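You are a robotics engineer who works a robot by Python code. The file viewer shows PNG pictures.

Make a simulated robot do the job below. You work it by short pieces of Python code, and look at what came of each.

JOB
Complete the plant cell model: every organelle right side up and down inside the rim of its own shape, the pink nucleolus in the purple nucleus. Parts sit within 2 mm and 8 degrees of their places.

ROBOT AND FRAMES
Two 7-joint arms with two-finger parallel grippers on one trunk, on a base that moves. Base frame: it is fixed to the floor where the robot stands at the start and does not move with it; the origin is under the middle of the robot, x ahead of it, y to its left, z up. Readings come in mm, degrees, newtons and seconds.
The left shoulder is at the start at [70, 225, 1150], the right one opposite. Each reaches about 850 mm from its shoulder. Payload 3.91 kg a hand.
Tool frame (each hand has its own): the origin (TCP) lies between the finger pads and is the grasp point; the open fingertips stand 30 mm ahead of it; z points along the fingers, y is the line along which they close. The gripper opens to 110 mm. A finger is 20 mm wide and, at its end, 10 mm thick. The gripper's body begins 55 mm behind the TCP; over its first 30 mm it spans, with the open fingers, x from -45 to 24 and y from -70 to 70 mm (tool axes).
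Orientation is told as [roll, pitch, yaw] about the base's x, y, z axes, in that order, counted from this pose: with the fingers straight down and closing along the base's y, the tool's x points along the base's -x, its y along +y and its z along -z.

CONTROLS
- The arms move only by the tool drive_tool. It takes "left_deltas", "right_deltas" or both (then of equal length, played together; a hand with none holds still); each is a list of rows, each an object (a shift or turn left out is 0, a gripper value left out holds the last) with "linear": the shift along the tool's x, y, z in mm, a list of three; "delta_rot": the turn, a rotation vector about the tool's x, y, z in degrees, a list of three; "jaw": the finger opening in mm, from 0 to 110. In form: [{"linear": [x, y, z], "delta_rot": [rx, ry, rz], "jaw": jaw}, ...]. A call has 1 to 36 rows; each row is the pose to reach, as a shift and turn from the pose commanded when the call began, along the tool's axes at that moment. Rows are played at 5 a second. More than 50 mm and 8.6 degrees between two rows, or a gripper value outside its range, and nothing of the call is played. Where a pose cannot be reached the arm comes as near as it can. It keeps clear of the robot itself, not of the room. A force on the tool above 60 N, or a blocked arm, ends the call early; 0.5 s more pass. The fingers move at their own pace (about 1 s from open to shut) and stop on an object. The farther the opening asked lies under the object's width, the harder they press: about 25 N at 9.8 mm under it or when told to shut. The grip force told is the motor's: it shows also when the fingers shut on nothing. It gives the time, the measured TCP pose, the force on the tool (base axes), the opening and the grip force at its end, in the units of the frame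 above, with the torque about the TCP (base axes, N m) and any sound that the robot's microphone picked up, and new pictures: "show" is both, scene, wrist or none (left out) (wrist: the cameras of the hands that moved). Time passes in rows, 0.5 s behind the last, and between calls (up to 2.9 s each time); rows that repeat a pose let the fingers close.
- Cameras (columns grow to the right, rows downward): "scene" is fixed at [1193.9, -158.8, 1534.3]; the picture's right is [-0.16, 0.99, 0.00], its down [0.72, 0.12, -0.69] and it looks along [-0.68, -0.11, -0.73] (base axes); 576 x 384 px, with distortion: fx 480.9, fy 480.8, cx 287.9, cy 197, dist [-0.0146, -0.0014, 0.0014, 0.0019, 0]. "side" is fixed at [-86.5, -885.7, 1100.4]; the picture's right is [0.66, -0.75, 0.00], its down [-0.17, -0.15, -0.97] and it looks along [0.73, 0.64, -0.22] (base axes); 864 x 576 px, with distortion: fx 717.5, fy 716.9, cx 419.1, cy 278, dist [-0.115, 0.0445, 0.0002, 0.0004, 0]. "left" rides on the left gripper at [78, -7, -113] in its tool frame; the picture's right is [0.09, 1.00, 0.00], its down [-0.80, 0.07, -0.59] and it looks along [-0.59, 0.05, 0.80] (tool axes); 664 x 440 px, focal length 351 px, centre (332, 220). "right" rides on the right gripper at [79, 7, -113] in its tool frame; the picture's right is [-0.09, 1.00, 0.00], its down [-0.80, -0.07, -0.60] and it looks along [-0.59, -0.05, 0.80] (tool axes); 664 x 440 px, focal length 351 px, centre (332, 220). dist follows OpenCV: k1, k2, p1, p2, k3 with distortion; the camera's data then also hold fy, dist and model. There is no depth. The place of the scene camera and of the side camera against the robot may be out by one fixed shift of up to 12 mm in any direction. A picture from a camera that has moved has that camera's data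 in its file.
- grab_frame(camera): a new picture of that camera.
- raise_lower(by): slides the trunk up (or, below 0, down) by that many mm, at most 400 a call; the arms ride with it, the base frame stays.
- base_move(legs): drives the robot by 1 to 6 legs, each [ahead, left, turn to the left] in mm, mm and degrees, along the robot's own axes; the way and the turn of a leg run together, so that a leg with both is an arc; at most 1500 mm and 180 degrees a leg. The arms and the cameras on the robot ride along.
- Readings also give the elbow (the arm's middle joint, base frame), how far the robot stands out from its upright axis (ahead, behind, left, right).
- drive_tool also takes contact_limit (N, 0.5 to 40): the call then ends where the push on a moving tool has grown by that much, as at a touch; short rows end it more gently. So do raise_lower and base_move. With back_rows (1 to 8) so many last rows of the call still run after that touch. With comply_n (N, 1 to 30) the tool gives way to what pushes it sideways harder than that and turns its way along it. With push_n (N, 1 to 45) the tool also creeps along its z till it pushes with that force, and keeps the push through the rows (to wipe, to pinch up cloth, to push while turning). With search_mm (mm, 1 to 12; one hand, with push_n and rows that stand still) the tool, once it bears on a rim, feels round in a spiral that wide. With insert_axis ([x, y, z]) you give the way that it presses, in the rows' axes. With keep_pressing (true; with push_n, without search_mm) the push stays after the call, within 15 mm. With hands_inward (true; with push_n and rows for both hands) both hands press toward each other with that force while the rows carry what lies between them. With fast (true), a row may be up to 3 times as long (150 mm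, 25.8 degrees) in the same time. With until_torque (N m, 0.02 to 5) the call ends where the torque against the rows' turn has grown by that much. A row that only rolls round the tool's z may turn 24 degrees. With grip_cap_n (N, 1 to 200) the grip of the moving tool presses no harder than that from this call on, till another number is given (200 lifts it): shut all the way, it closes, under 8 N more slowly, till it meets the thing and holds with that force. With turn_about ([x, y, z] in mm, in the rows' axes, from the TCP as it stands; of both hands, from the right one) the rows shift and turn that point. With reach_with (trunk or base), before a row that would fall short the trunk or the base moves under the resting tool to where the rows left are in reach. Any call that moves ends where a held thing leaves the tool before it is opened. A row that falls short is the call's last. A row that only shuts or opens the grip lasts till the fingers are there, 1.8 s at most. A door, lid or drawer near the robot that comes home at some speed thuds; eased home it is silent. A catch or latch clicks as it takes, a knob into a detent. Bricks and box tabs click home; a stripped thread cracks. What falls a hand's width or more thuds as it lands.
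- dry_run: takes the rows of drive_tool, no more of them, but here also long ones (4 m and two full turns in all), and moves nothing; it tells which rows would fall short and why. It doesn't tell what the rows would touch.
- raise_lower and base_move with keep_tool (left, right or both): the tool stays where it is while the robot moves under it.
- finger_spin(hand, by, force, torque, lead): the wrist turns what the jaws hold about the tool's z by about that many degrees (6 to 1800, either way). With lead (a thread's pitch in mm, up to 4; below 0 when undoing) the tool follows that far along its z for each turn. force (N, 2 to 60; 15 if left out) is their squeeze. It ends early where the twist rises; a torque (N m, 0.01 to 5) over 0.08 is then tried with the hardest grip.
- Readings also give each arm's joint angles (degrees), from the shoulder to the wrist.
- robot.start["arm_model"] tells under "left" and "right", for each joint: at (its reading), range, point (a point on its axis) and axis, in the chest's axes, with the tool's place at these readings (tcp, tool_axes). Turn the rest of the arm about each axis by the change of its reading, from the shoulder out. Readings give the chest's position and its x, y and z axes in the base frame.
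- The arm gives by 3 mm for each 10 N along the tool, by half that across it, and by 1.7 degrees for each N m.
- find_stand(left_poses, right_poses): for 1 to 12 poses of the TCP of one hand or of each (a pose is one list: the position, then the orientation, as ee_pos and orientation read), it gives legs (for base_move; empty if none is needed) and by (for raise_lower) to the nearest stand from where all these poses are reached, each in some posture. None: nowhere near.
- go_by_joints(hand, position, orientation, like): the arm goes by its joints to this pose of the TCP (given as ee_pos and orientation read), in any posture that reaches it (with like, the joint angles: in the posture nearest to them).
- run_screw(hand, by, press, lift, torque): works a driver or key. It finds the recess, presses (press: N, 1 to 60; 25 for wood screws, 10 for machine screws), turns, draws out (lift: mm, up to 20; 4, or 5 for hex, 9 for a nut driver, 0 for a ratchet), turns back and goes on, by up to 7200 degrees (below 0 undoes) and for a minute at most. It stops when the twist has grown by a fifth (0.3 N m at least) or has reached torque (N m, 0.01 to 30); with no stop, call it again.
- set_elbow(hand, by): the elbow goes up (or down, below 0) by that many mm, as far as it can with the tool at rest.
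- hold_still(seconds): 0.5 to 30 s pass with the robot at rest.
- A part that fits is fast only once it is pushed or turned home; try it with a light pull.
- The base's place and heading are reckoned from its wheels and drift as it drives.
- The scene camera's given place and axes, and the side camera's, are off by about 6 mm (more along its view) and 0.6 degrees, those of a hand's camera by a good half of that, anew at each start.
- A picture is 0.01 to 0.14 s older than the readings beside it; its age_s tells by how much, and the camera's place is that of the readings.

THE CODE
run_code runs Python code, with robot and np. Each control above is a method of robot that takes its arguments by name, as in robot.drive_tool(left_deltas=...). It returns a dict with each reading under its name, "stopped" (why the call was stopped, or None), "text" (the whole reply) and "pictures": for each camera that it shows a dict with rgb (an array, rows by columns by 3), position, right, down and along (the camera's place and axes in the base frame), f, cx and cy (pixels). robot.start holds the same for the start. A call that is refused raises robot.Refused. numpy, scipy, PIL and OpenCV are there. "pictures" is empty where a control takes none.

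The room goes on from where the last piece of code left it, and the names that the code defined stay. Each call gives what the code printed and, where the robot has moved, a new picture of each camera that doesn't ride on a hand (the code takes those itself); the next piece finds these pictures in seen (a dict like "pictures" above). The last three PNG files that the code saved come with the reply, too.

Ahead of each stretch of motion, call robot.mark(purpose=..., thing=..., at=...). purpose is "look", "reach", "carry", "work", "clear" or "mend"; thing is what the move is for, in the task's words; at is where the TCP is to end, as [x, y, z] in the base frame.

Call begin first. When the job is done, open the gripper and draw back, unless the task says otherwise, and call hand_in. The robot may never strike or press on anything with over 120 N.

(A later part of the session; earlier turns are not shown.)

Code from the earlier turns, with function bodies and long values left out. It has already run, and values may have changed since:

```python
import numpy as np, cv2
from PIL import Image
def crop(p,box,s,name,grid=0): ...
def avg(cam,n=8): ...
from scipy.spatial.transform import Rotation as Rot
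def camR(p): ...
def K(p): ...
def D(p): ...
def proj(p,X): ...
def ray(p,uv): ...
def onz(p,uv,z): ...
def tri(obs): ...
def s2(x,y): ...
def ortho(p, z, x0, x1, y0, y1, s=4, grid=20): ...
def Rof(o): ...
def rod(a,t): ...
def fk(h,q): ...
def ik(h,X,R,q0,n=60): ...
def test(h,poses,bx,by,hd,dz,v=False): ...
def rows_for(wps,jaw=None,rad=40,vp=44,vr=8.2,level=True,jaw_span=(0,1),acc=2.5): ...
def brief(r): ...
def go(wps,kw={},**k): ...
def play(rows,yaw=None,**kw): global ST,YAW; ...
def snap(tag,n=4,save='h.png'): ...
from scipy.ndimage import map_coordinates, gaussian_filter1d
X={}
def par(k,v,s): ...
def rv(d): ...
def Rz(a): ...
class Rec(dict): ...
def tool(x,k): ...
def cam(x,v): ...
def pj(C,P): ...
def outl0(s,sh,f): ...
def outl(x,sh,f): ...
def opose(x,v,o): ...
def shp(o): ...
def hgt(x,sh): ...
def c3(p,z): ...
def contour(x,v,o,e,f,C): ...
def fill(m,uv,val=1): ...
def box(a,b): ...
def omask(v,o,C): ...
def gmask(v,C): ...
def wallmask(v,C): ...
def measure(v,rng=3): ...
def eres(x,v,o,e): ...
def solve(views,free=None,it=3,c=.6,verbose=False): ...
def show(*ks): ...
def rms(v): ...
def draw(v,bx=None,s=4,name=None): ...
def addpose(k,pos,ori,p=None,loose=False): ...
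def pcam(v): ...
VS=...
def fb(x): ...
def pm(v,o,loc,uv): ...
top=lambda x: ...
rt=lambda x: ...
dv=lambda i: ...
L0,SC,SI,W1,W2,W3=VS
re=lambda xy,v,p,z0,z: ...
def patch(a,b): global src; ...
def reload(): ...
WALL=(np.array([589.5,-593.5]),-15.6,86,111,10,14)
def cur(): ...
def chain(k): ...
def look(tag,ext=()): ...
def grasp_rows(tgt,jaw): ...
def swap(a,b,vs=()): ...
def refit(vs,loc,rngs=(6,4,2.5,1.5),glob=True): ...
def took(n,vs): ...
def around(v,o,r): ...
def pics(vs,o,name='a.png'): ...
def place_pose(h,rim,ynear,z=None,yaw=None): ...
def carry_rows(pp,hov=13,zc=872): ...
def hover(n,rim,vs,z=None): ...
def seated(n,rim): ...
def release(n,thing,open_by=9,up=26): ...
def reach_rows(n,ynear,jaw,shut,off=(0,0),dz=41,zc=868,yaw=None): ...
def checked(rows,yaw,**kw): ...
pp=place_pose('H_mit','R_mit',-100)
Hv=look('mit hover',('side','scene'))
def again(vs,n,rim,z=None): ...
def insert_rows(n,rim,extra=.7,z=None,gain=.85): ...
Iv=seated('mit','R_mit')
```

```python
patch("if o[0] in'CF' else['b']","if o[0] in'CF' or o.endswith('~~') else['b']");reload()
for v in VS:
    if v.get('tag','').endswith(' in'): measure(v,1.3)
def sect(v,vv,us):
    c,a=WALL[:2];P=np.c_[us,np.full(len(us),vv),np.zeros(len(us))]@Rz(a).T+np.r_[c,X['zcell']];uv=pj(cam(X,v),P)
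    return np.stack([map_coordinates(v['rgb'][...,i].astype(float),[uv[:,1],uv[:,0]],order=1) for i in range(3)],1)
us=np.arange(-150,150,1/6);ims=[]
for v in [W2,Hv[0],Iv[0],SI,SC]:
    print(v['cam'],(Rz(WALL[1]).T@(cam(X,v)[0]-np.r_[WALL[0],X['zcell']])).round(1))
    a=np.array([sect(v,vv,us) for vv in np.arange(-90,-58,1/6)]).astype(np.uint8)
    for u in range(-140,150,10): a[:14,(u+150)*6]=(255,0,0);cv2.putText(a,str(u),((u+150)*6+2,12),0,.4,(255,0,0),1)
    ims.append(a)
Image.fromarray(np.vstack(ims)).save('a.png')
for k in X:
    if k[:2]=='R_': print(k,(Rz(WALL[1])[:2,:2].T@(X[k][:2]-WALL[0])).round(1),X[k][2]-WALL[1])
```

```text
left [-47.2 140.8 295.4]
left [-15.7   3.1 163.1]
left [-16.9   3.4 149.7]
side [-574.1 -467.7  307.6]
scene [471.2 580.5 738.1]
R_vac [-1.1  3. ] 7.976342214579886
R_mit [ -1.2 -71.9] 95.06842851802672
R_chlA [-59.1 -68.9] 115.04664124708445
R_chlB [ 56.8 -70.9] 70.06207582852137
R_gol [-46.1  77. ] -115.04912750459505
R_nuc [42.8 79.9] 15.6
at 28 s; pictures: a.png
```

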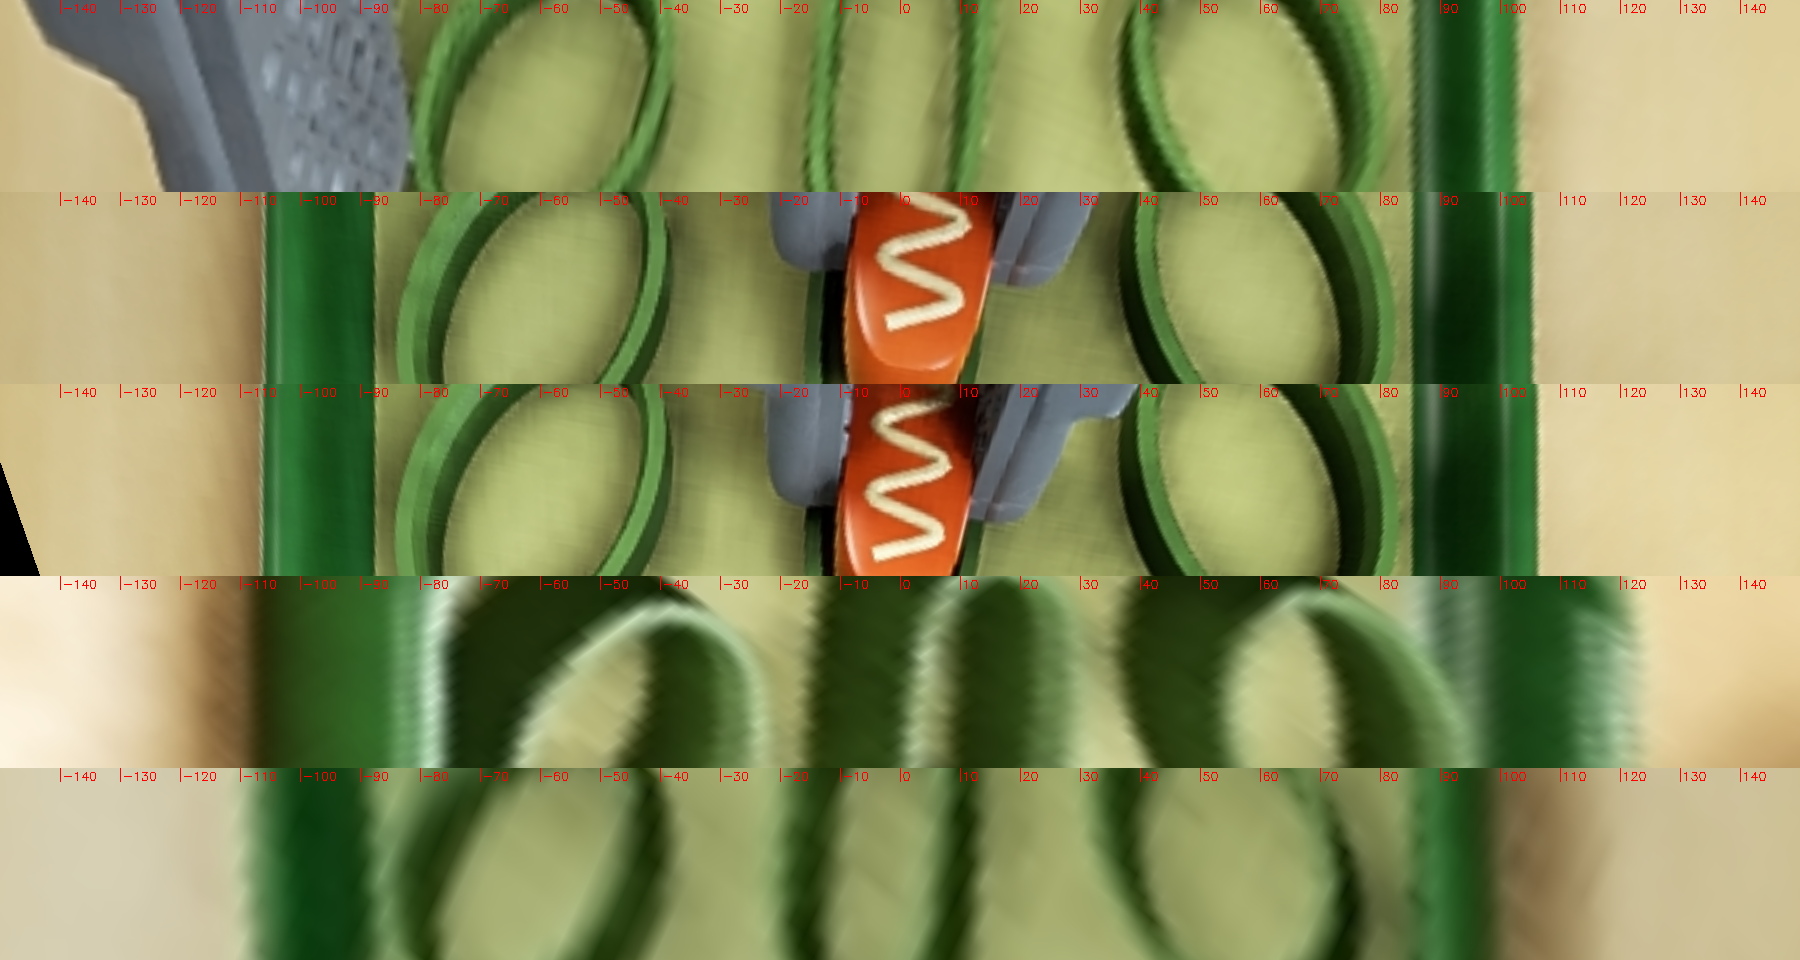

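```python
WALL=(WALL[0]+Rz(-15.6)[:2,:2]@[-1.1,3],-15.6,86.6,114,12,12)
release('mit','mitochondrion (orange organelle)',open_by=9)
rows,tgt=reach_rows('chl2',-125,48,18,dz=42.8,zc=868)
robot.mark(purpose='reach',thing='chloroplast (green organelle)',at=[float(t) for t in tgt[:3]])
checked(rows,tgt[3])
G=look('chl2 grasp',('scene',));took('chl2',G);pics(G,'H_chl2');show('F_')
```

```text
stopped None time_s=29.5 ee_pos=[568.2, -663.5, 853.6] orientation=[0.1, 0.2, -100.1] force=[0.4, 0.2, 0.6] wrist_torque=[0.02, -0.02, -0.01] width=27.0 gripper_force=0.1 joint angles=[101.9, -9.3, -111.5, 74.9, -70.2, 17.1, 87.8] chest position=[152.3, -465.4, 1150.6]
  > left joints allow a turn about the tool's z of: [130.0, -90.0]
[ 785.6  -20.9  828.2 -125.3] 21
stopped None time_s=35.4 ee_pos=[789.2, -21.8, 826.5] orientation=[0.0, -0.2, -125.4] force=[-0.2, -0.7, -0.2] wrist_torque=[0.0, -0.01, 0.05] width=27.5 gripper_force=24.9 joint angles=[99.7, 52.4, -131.9, 45.8, -68.0, 27.8, -25.8] chest position=[153.0, -460.8, 1149.0]
  > left joints allow a turn about the tool's z of: [150.0, -210.0]
[('left', 11, 72, 0.14), ('scene', 11, 216, 0.16)]
he [77.57, -9.42, -109.33, -0.1, -0.25, 0.06] +- [0.33, 0.2, 0.62, 0.05, 0.06, 0.07]
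ztray [785.53] +- [0.57]
zcell [788.76] +- [0.55]
T_chl2 [785.74, -21.82, 54.59] +- [0.64, 0.6, 1.41]
P11 [788.49, -21.07, 826.65, -0.05, 0.03, 0.08] +- [0.6, 0.56, 0.41, 0.1, 0.1, 0.1]
H_chl2 [-2.81, -0.06, 41.03, -0.02, 0.26, -178.04] +- [0.29, 0.14, 0.62, 0.22, 0.22, 0.43]
F_vac [588.9, -589.76, 788.91, -0.3, 0.2, -7.43] +- [0.32, 0.31, 0.57, 0.41, 0.26, 0.24]
F_mit [569.61, -663.08, 788.42, -0.01, 0.07, 79.13] +- [0.87, 0.93, 0.88, 0.99, 0.99, 1.89]
at 35 s; pictures: scene, side, h.png, a.png
```

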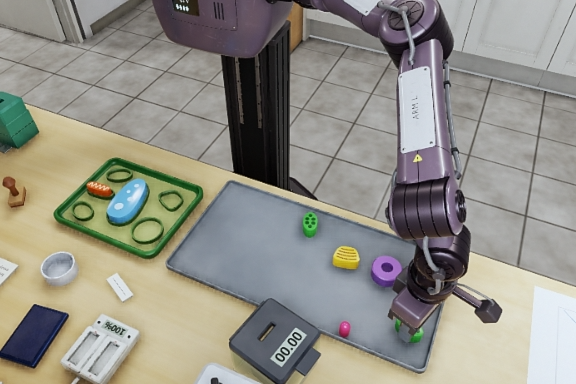

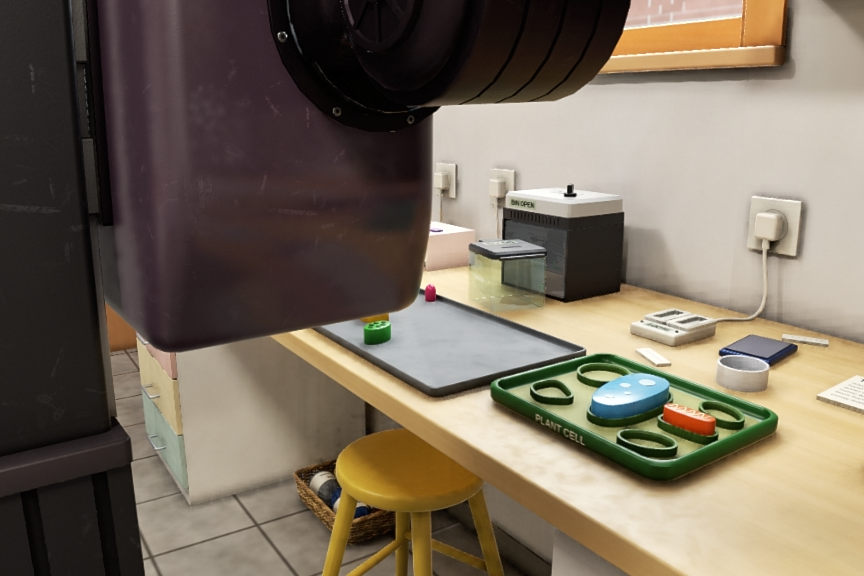

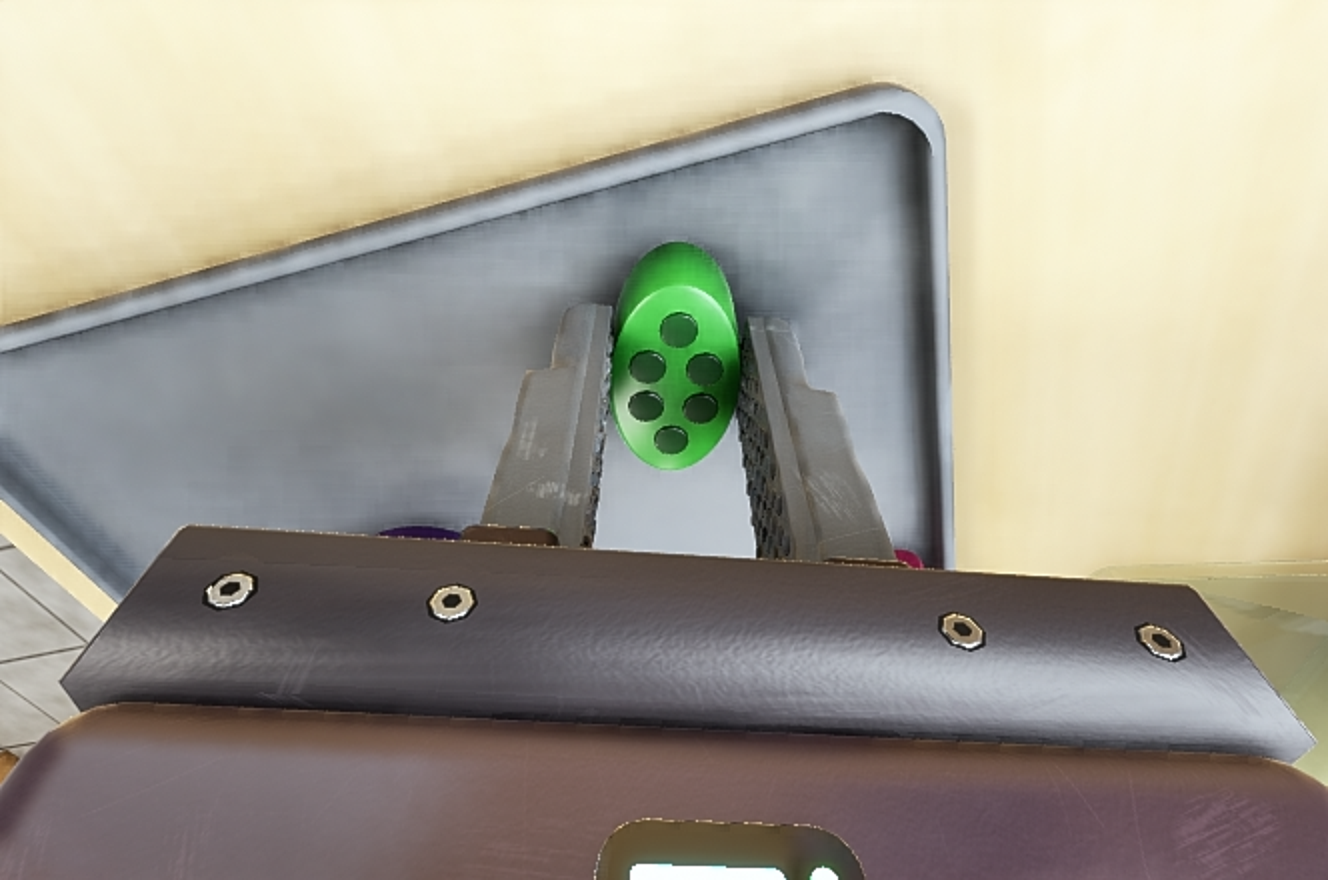

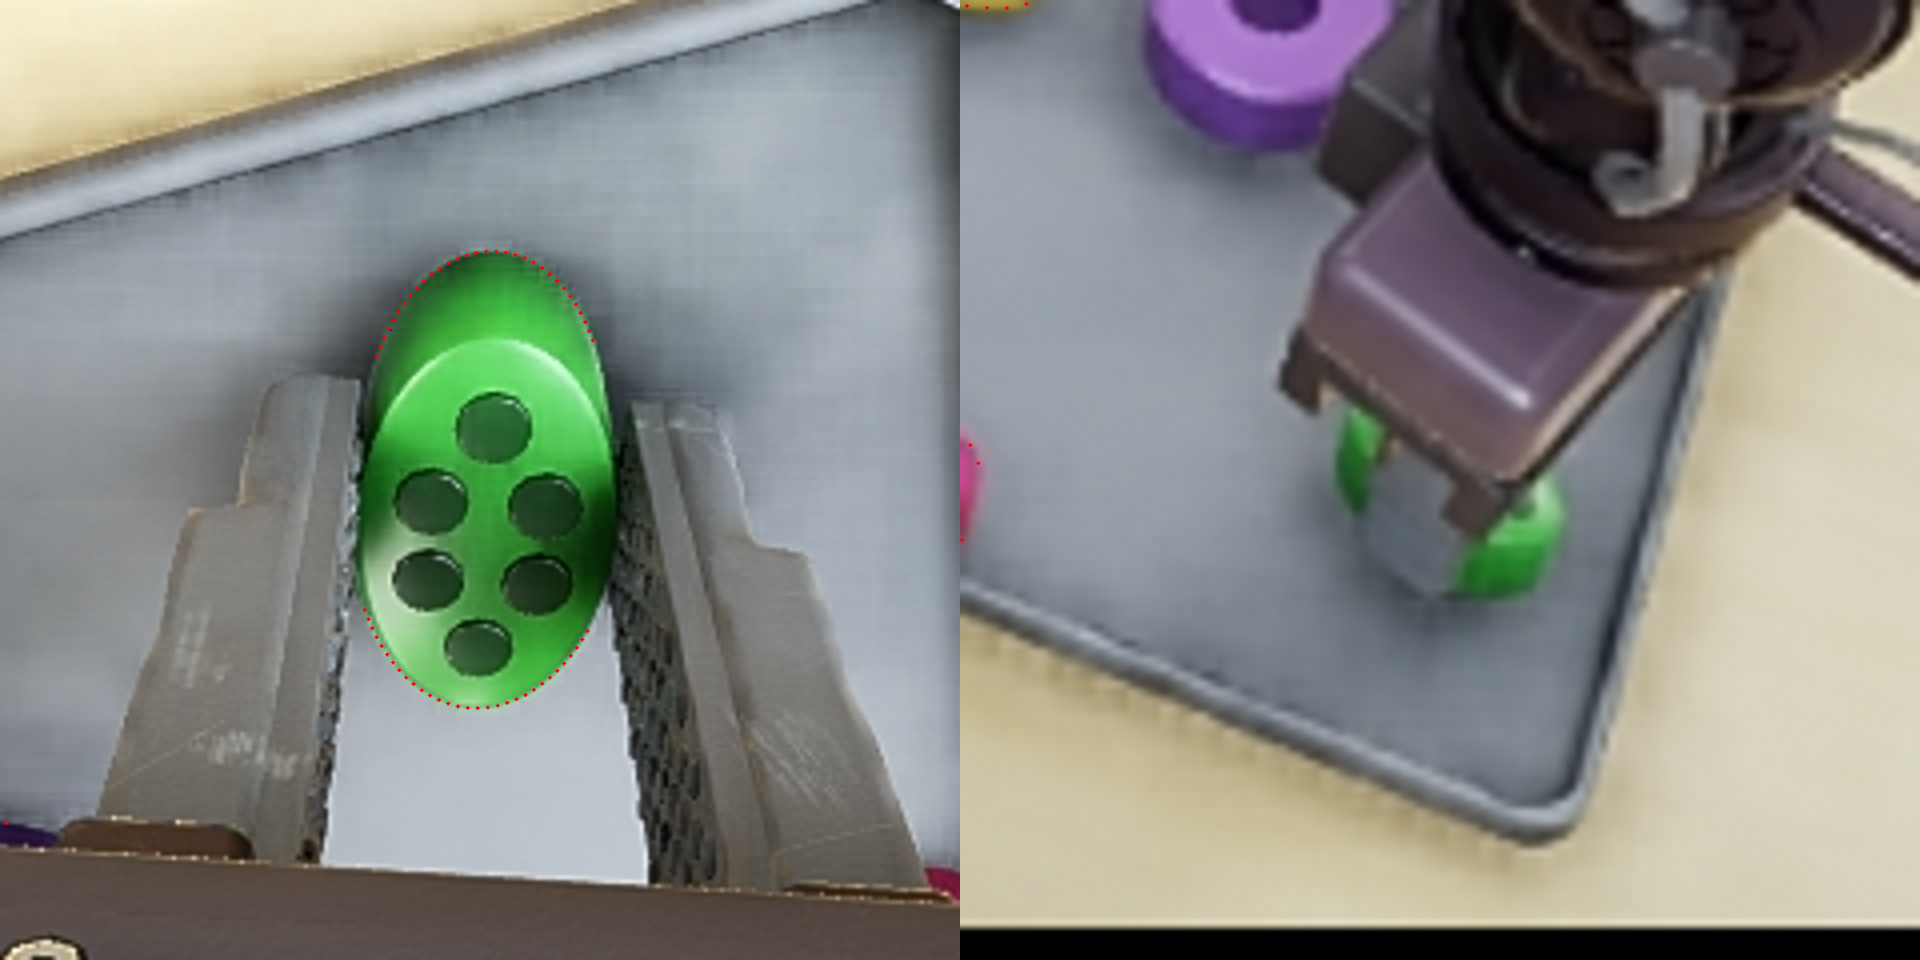

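```python
v=G[0];t,R=opose(X,v,'H_chl2')
dots=(onz(pcam(v),np.array([(679,329),(647,366),(705,368),(646,406),(701,408),(671,439)])/2-.5,t[2]+hgt(X,'chl'))-t)@R;print(dots.round(1))
pp=place_pose('H_chl2','R_chlA',-80);print(pp)
robot.mark(purpose='carry',thing='chloroplast (green organelle)',at=[float(t) for t in pp[:3]])
checked(carry_rows(pp,zc=878),pp[3])
Hv=look('chl2 hover',('side','scene'));hover('chl2','R_chlA',Hv);show('F_')
```

```text
[[ 14.2  -0.   22.7]
 [  5.2   6.1  22.7]
 [  5.3  -6.1  22.7]
 [ -5.    6.   22.7]
 [ -4.9  -6.1  22.7]
 [-13.7  -0.   22.7]]
[ 513.62324274 -641.10411256  829.78888827  -82.48457248]
stopped None time_s=40.4 ee_pos=[512.6, -640.5, 841.3] orientation=[0.1, 0.3, -82.6] force=[-0.1, -1.0, -0.9] wrist_torque=[0.03, 0.03, 0.02] width=27.5 gripper_force=25.5 joint angles=[102.1, -5.9, -110.5, 89.7, -68.4, 11.9, 115.9] chest position=[151.9, -463.7, 1150.4]
  > left joints allow a turn about the tool's z of: [150.0, -60.0]
[('left', 12, 619, 0.12), ('side', 12, 173, 0.19), ('scene', 12, 262, 0.17)]
he [77.56, -9.42, -109.23, -0.1, -0.26, 0.06] +- [0.31, 0.2, 0.58, 0.04, 0.05, 0.06]
ztray [785.57] +- [0.51]
zcell [788.83] +- [0.5]
rim [0.5, 4.62, 8.54, 2.07] +- [0.05, 0.04, 0.04, 0.05]
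R_chlA [514.02, -643.83, 99.43] +- [0.29, 0.29, 0.28]
rim2 [0.61, 6.97] +- [0.05, 0.09]
H_chl2 [-2.92, -0.05, 41.19, 0.02, 0.18, -178.05] +- [0.26, 0.14, 0.54, 0.21, 0.21, 0.38]
P12 [513.02, -641.15, 841.43, -0.12, -0.04, -0.06] +- [0.3, 0.28, 0.27, 0.06, 0.07, 0.05]
H_chl2~ [-2.9, -0.07, 41.23, 0.03, 0.18, -178.05] +- [0.27, 0.14, 0.53, 0.26, 0.73, 0.38]
part [ 513.39 -643.9   800.2 ] [-0.17 -0.35 99.29] off [-0.63 -0.07 11.36]
F_vac [588.89, -589.6, 789.0, -0.02, 0.08, -7.46] +- [0.29, 0.27, 0.52, 0.26, 0.16, 0.23]
F_mit [569.46, -663.06, 788.39, -0.03, -0.06, 79.68] +- [0.47, 0.55, 0.58, 0.78, 0.94, 0.98]
at 40 s; pictures: scene, side, h.png, a.png
```

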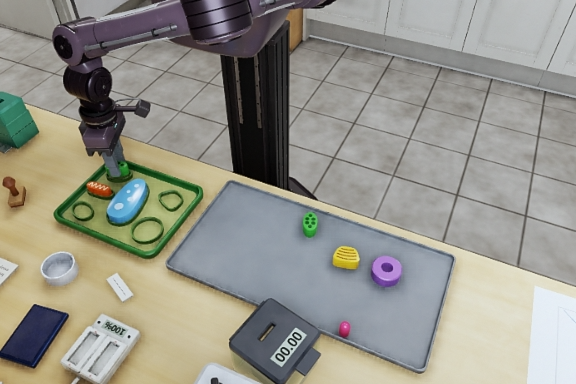

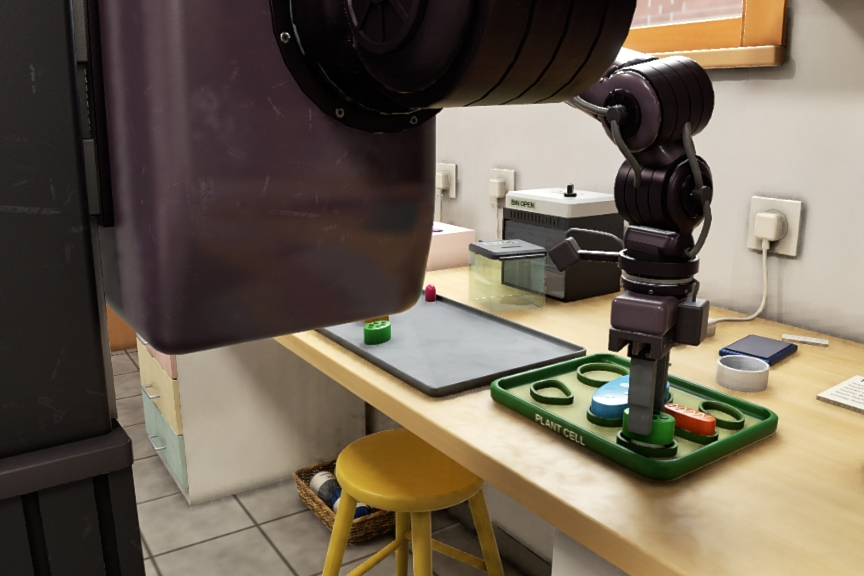

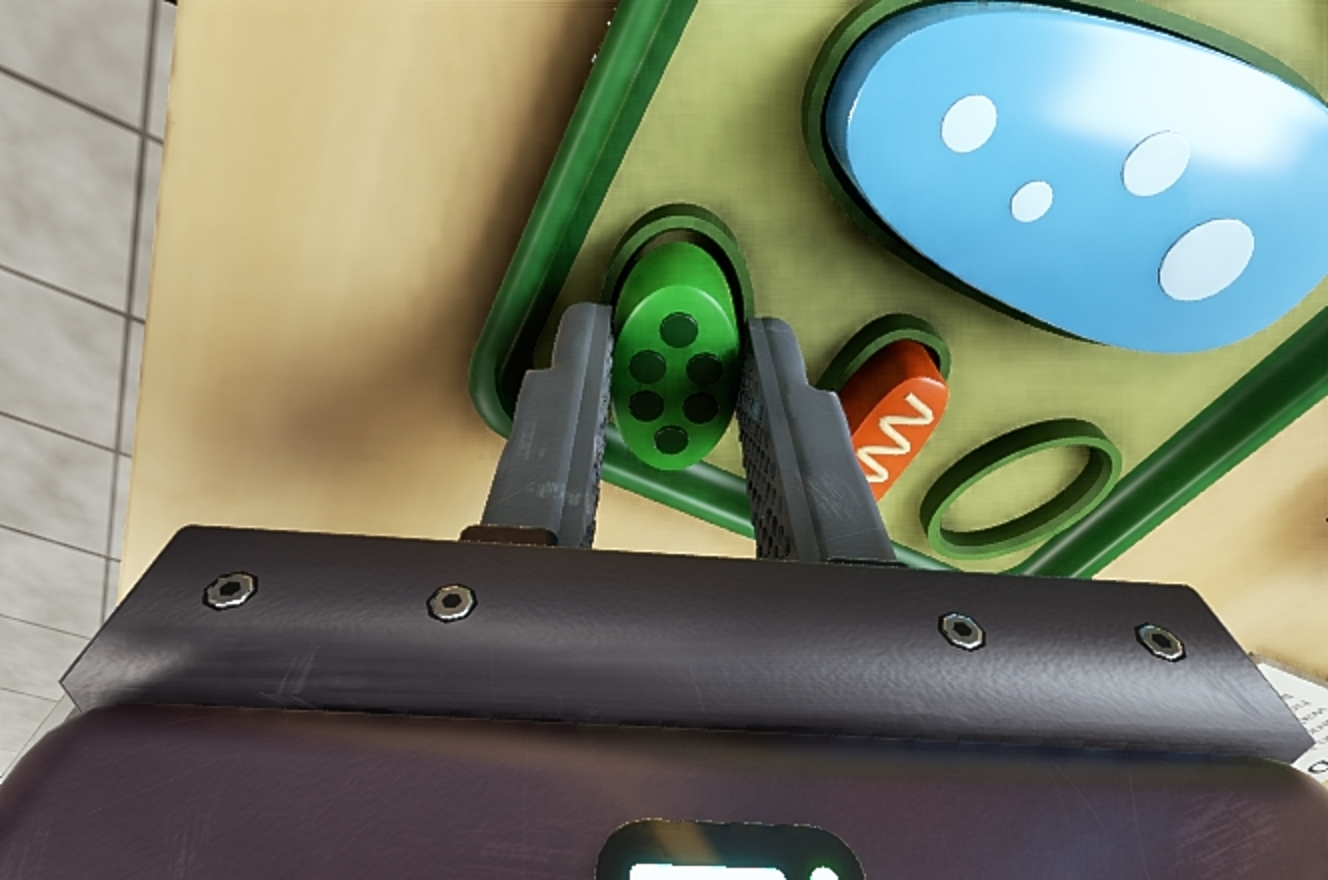

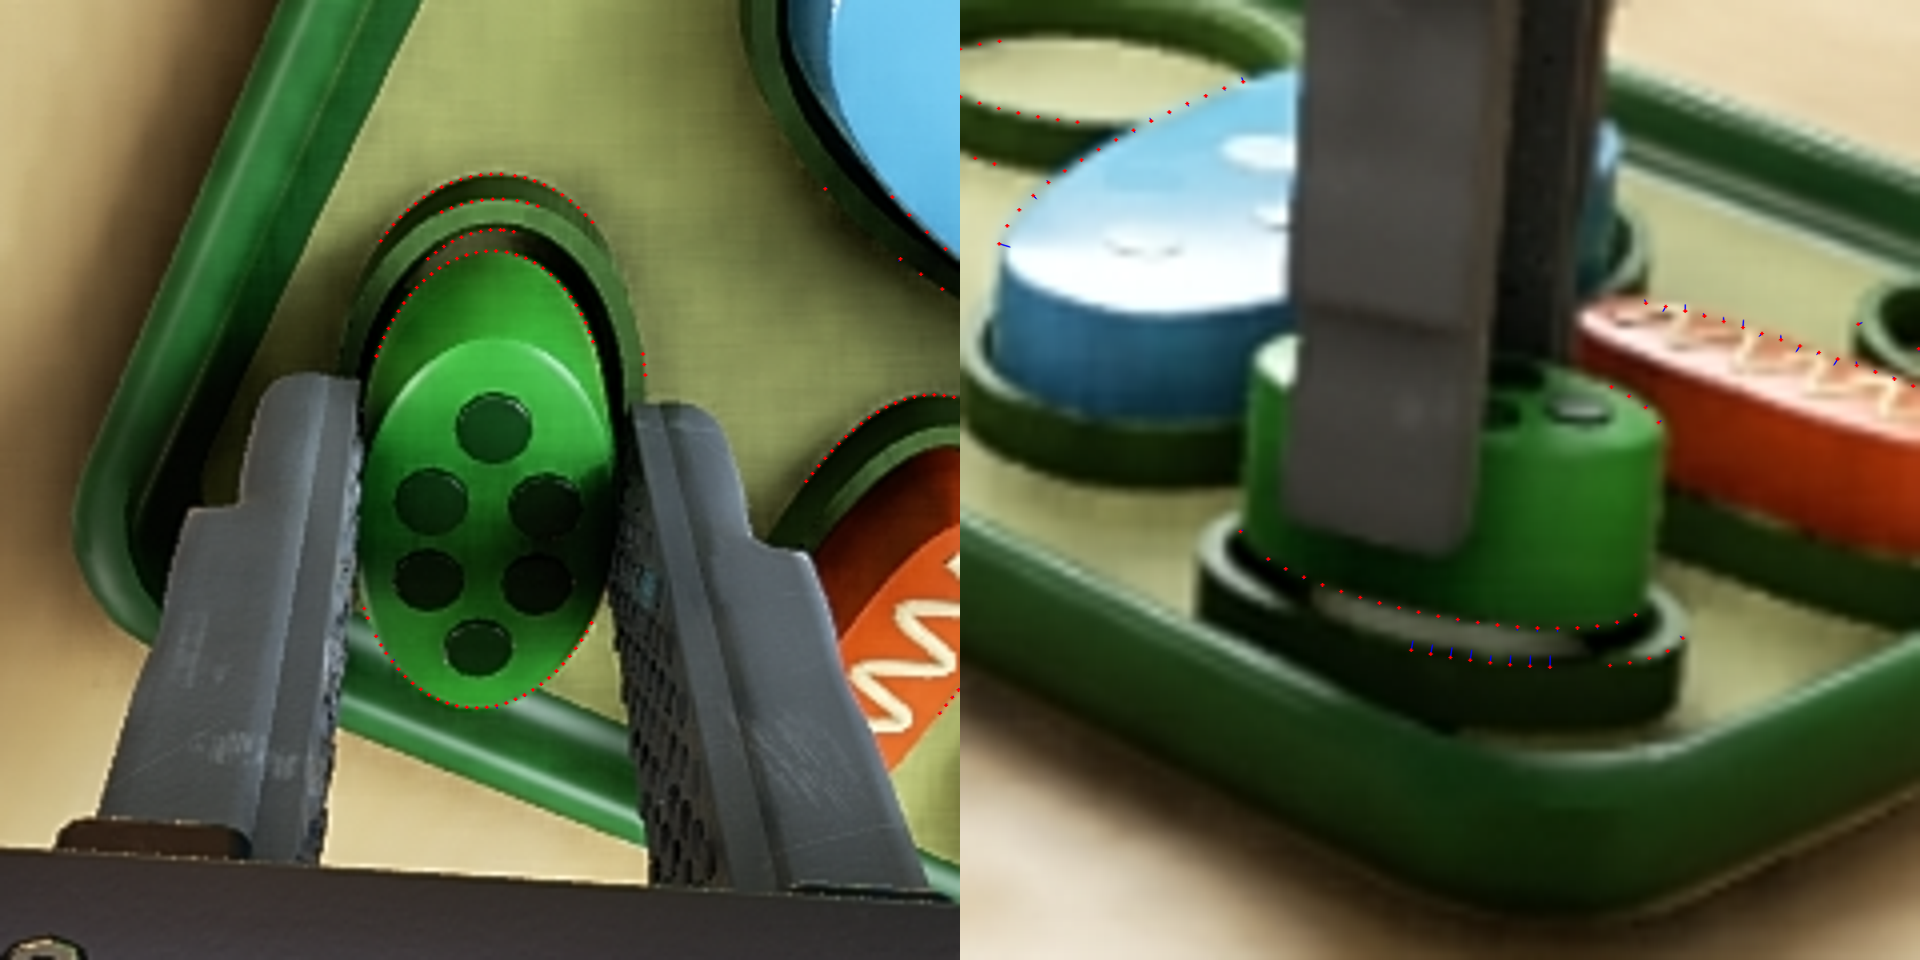

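```python
for i,(a,b) in enumerate([(14,0),(5.1,6.1),(5.1,-6.1),(-5.1,6.1),(-5.1,-6.1),(-14,0)]): par('Dchl%d'%i,[a,b,3.8],[.15,.15,.5])
play(insert_rows('chl2','R_chlA',gain=.95),contact_limit=6);Iv=seated('chl2','R_chlA')
```

```text
target [ 513.72 -640.95  830.06  -82.52] down 12.072428350435711
stopped None time_s=41.7 ee_pos=[512.2, -639.7, 830.1] orientation=[0.1, -0.1, -82.3] force=[0.2, 0.3, 1.8] wrist_torque=[-0.04, -0.01, 0.01] width=27.5 gripper_force=24.8 joint angles=[100.7, -5.9, -111.4, 89.3, -67.5, 10.6, 115.9] chest position=[151.8, -463.6, 1150.5]
  > left joints allow a turn about the tool's z of: [140.0, -60.0]
[('left', 13, 640, 0.16), ('side', 13, 115, 0.16)]
H_chl2~ [-2.9, -0.07, 41.23, 0.03, 0.18, -178.05] +- [0.27, 0.14, 0.53, 0.26, 0.73, 0.38]
P13 [513.69, -640.5, 830.17, 0.01, 0.01, -0.05] +- [0.05, 0.05, 0.1, 0.04, 0.04, 0.03]
H_chl2~~ [-3.02, -0.05, 41.33, -0.01, -0.2, -177.84] +- [0.38, 0.11, 0.42, 0.26, 0.4, 0.24]
part [ 514.12 -643.55  788.85] [-7.000e-02  2.900e-01  9.981e+01] off [0.1  0.28 0.02]
at 42 s; pictures: scene, side, h.png, a.png
```

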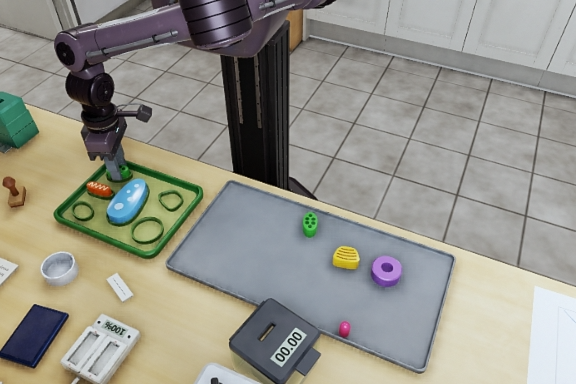

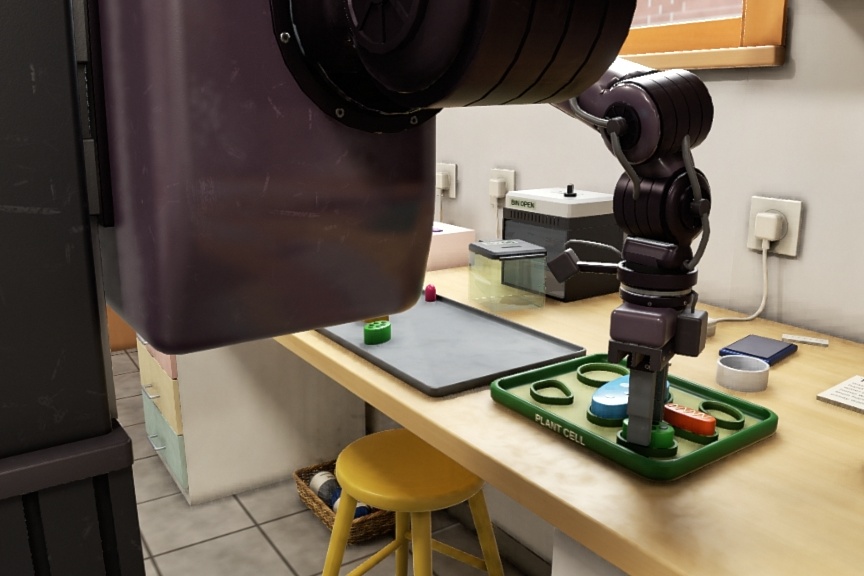

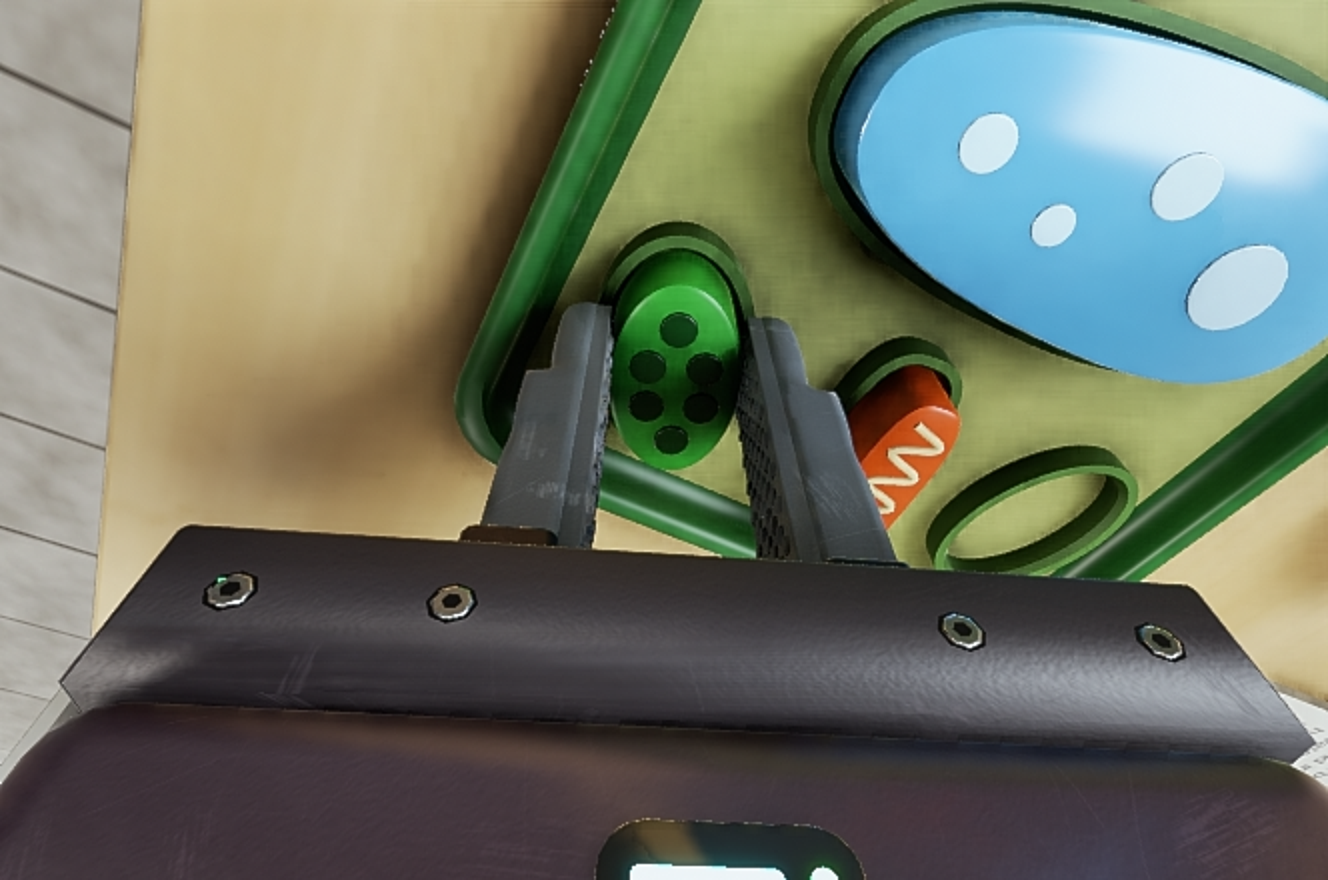

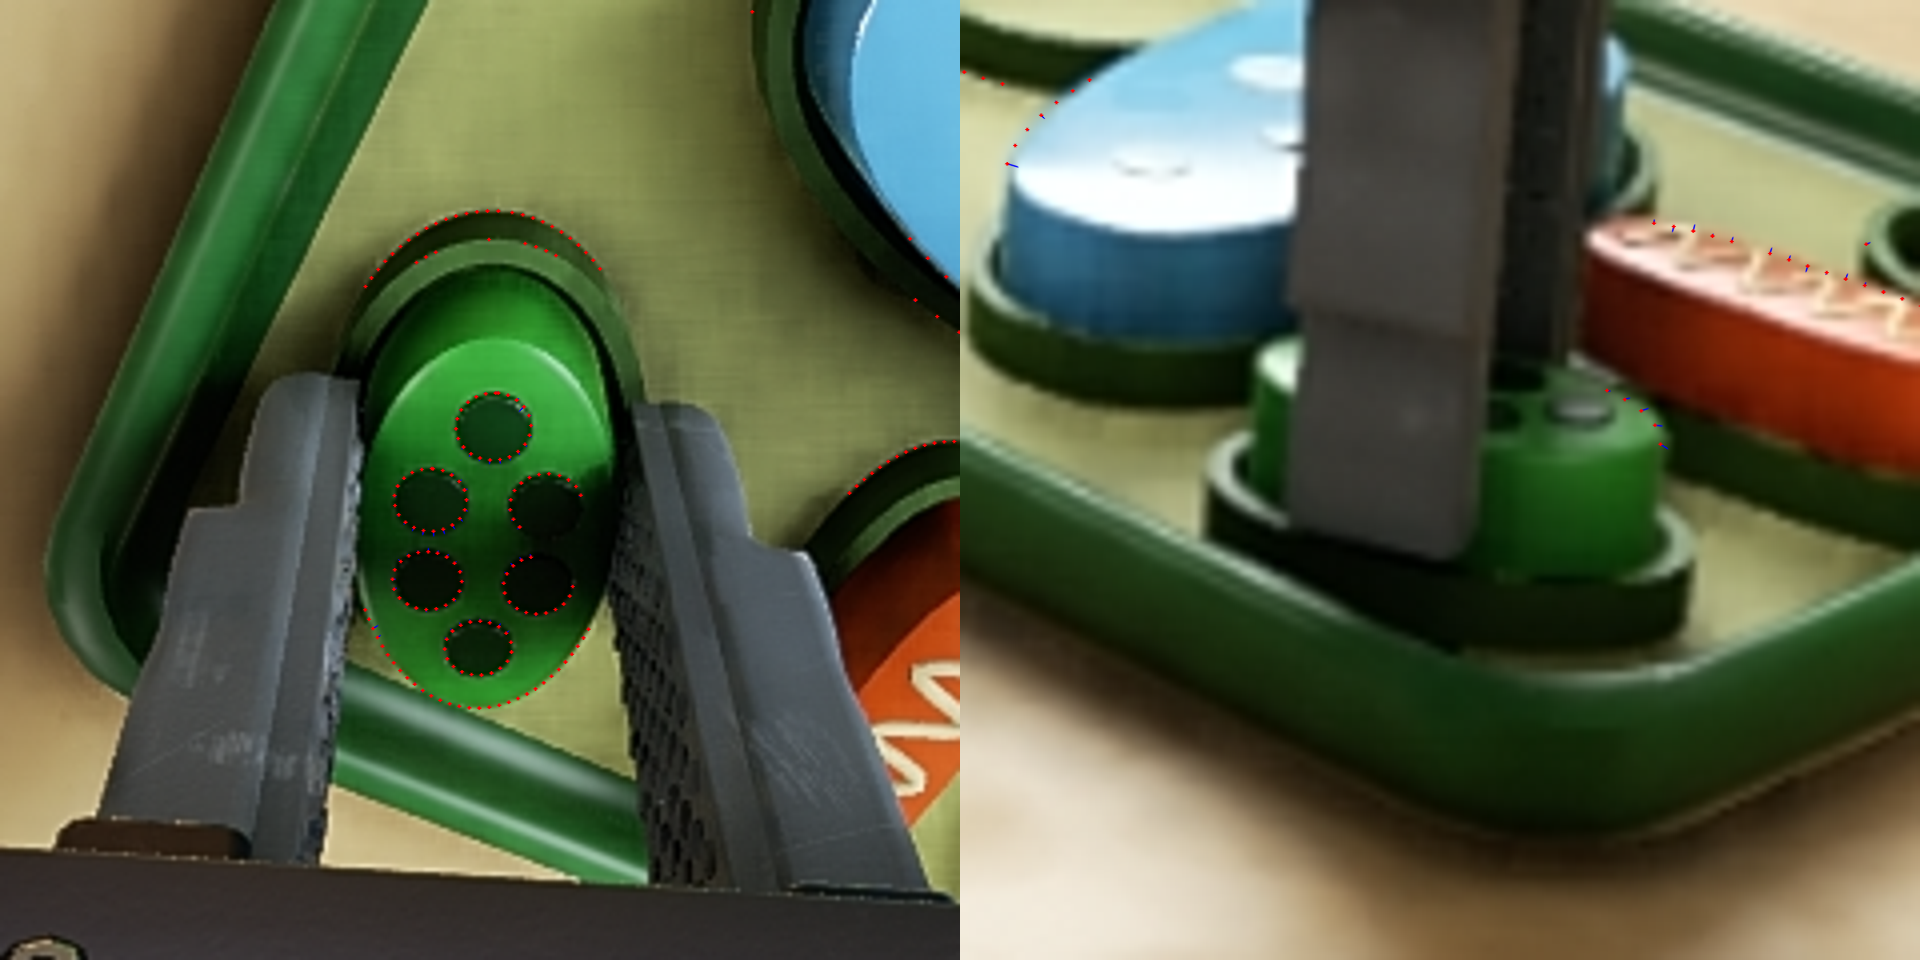

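```python
release('chl2','chloroplast (green organelle)',open_by=7)
rows,tgt=reach_rows('gol',-90,54,22,dz=42,zc=868)
robot.mark(purpose='reach',thing='Golgi body (yellow organelle)',at=[float(t) for t in tgt[:3]])
checked(rows,tgt[3])
G=look('gol grasp',('scene',));took('gol',G);pics(G,'H_gol');show('F_','Sgol','R_gol')
```

```text
stopped None time_s=43.3 ee_pos=[513.5, -640.2, 855.5] orientation=[0.1, -0.1, -82.3] force=[-0.4, 0.0, -0.6] wrist_torque=[0.02, 0.0, 0.01] width=34.6 gripper_force=0.0 joint angles=[103.1, -4.9, -108.7, 90.7, -69.9, 12.5, 116.3] chest position=[151.8, -463.7, 1150.4]
  > left joints allow a turn about the tool's z of: [160.0, -60.0]
[ 658.1 -137.   827.6  -91.7] 17
stopped None time_s=48.4 ee_pos=[655.8, -137.1, 828.4] orientation=[-0.2, 0.1, -91.5] force=[0.8, 0.8, 1.6] wrist_torque=[0.04, -0.03, 0.01] width=32.8 gripper_force=25.4 joint angles=[115.2, 74.6, -130.9, 100.2, -72.6, 3.5, 35.1] chest position=[151.0, -460.3, 1149.0]
  > left joints allow a turn about the tool's z of: [210.0, -140.0]
[('left', 15, 170, 0.12), ('scene', 15, 227, 0.21)]
he [77.53, -9.4, -109.2, -0.1, -0.25, 0.07] +- [0.29, 0.19, 0.55, 0.04, 0.05, 0.06]
ztray [785.46] +- [0.48]
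zcell [788.68] +- [0.48]
T_gol [657.81, -136.92, -91.51] +- [0.43, 0.42, 1.59]
P15 [657.21, -137.3, 827.88, -0.12, -0.08, -0.12] +- [0.39, 0.35, 0.35, 0.09, 0.09, 0.07]
H_gol [0.18, 0.12, 42.37, 0.13, 0.02, -0.06] +- [0.27, 0.17, 0.56, 0.21, 0.22, 1.13]
Sgol [21.92, 17.04, 3.29, -0.0, 0.23, -0.01, 0.17, 0.04, 0.2, 0.04, -0.02, 0.09, 0.14] +- [0.18, 0.17, 0.17, 0.01, 0.02, 0.79]
R_gol [565.75, -506.81, -130.69] +- [0.25, 0.26, 1.1]
F_vac [588.85, -589.5, 788.86, -0.03, 0.09, -7.47] +- [0.28, 0.26, 0.49, 0.22, 0.13, 0.22]
F_mit [569.38, -663.04, 788.32, 0.13, -0.19, 79.52] +- [0.43, 0.49, 0.53, 0.69, 0.93, 0.85]
F_chl2 [513.93, -643.71, 789.14, 0.02, -0.02, 99.79] +- [0.84, 0.84, 0.83, 0.99, 0.99, 1.94]
at 48 s; pictures: scene, side, h.png, a.png
```

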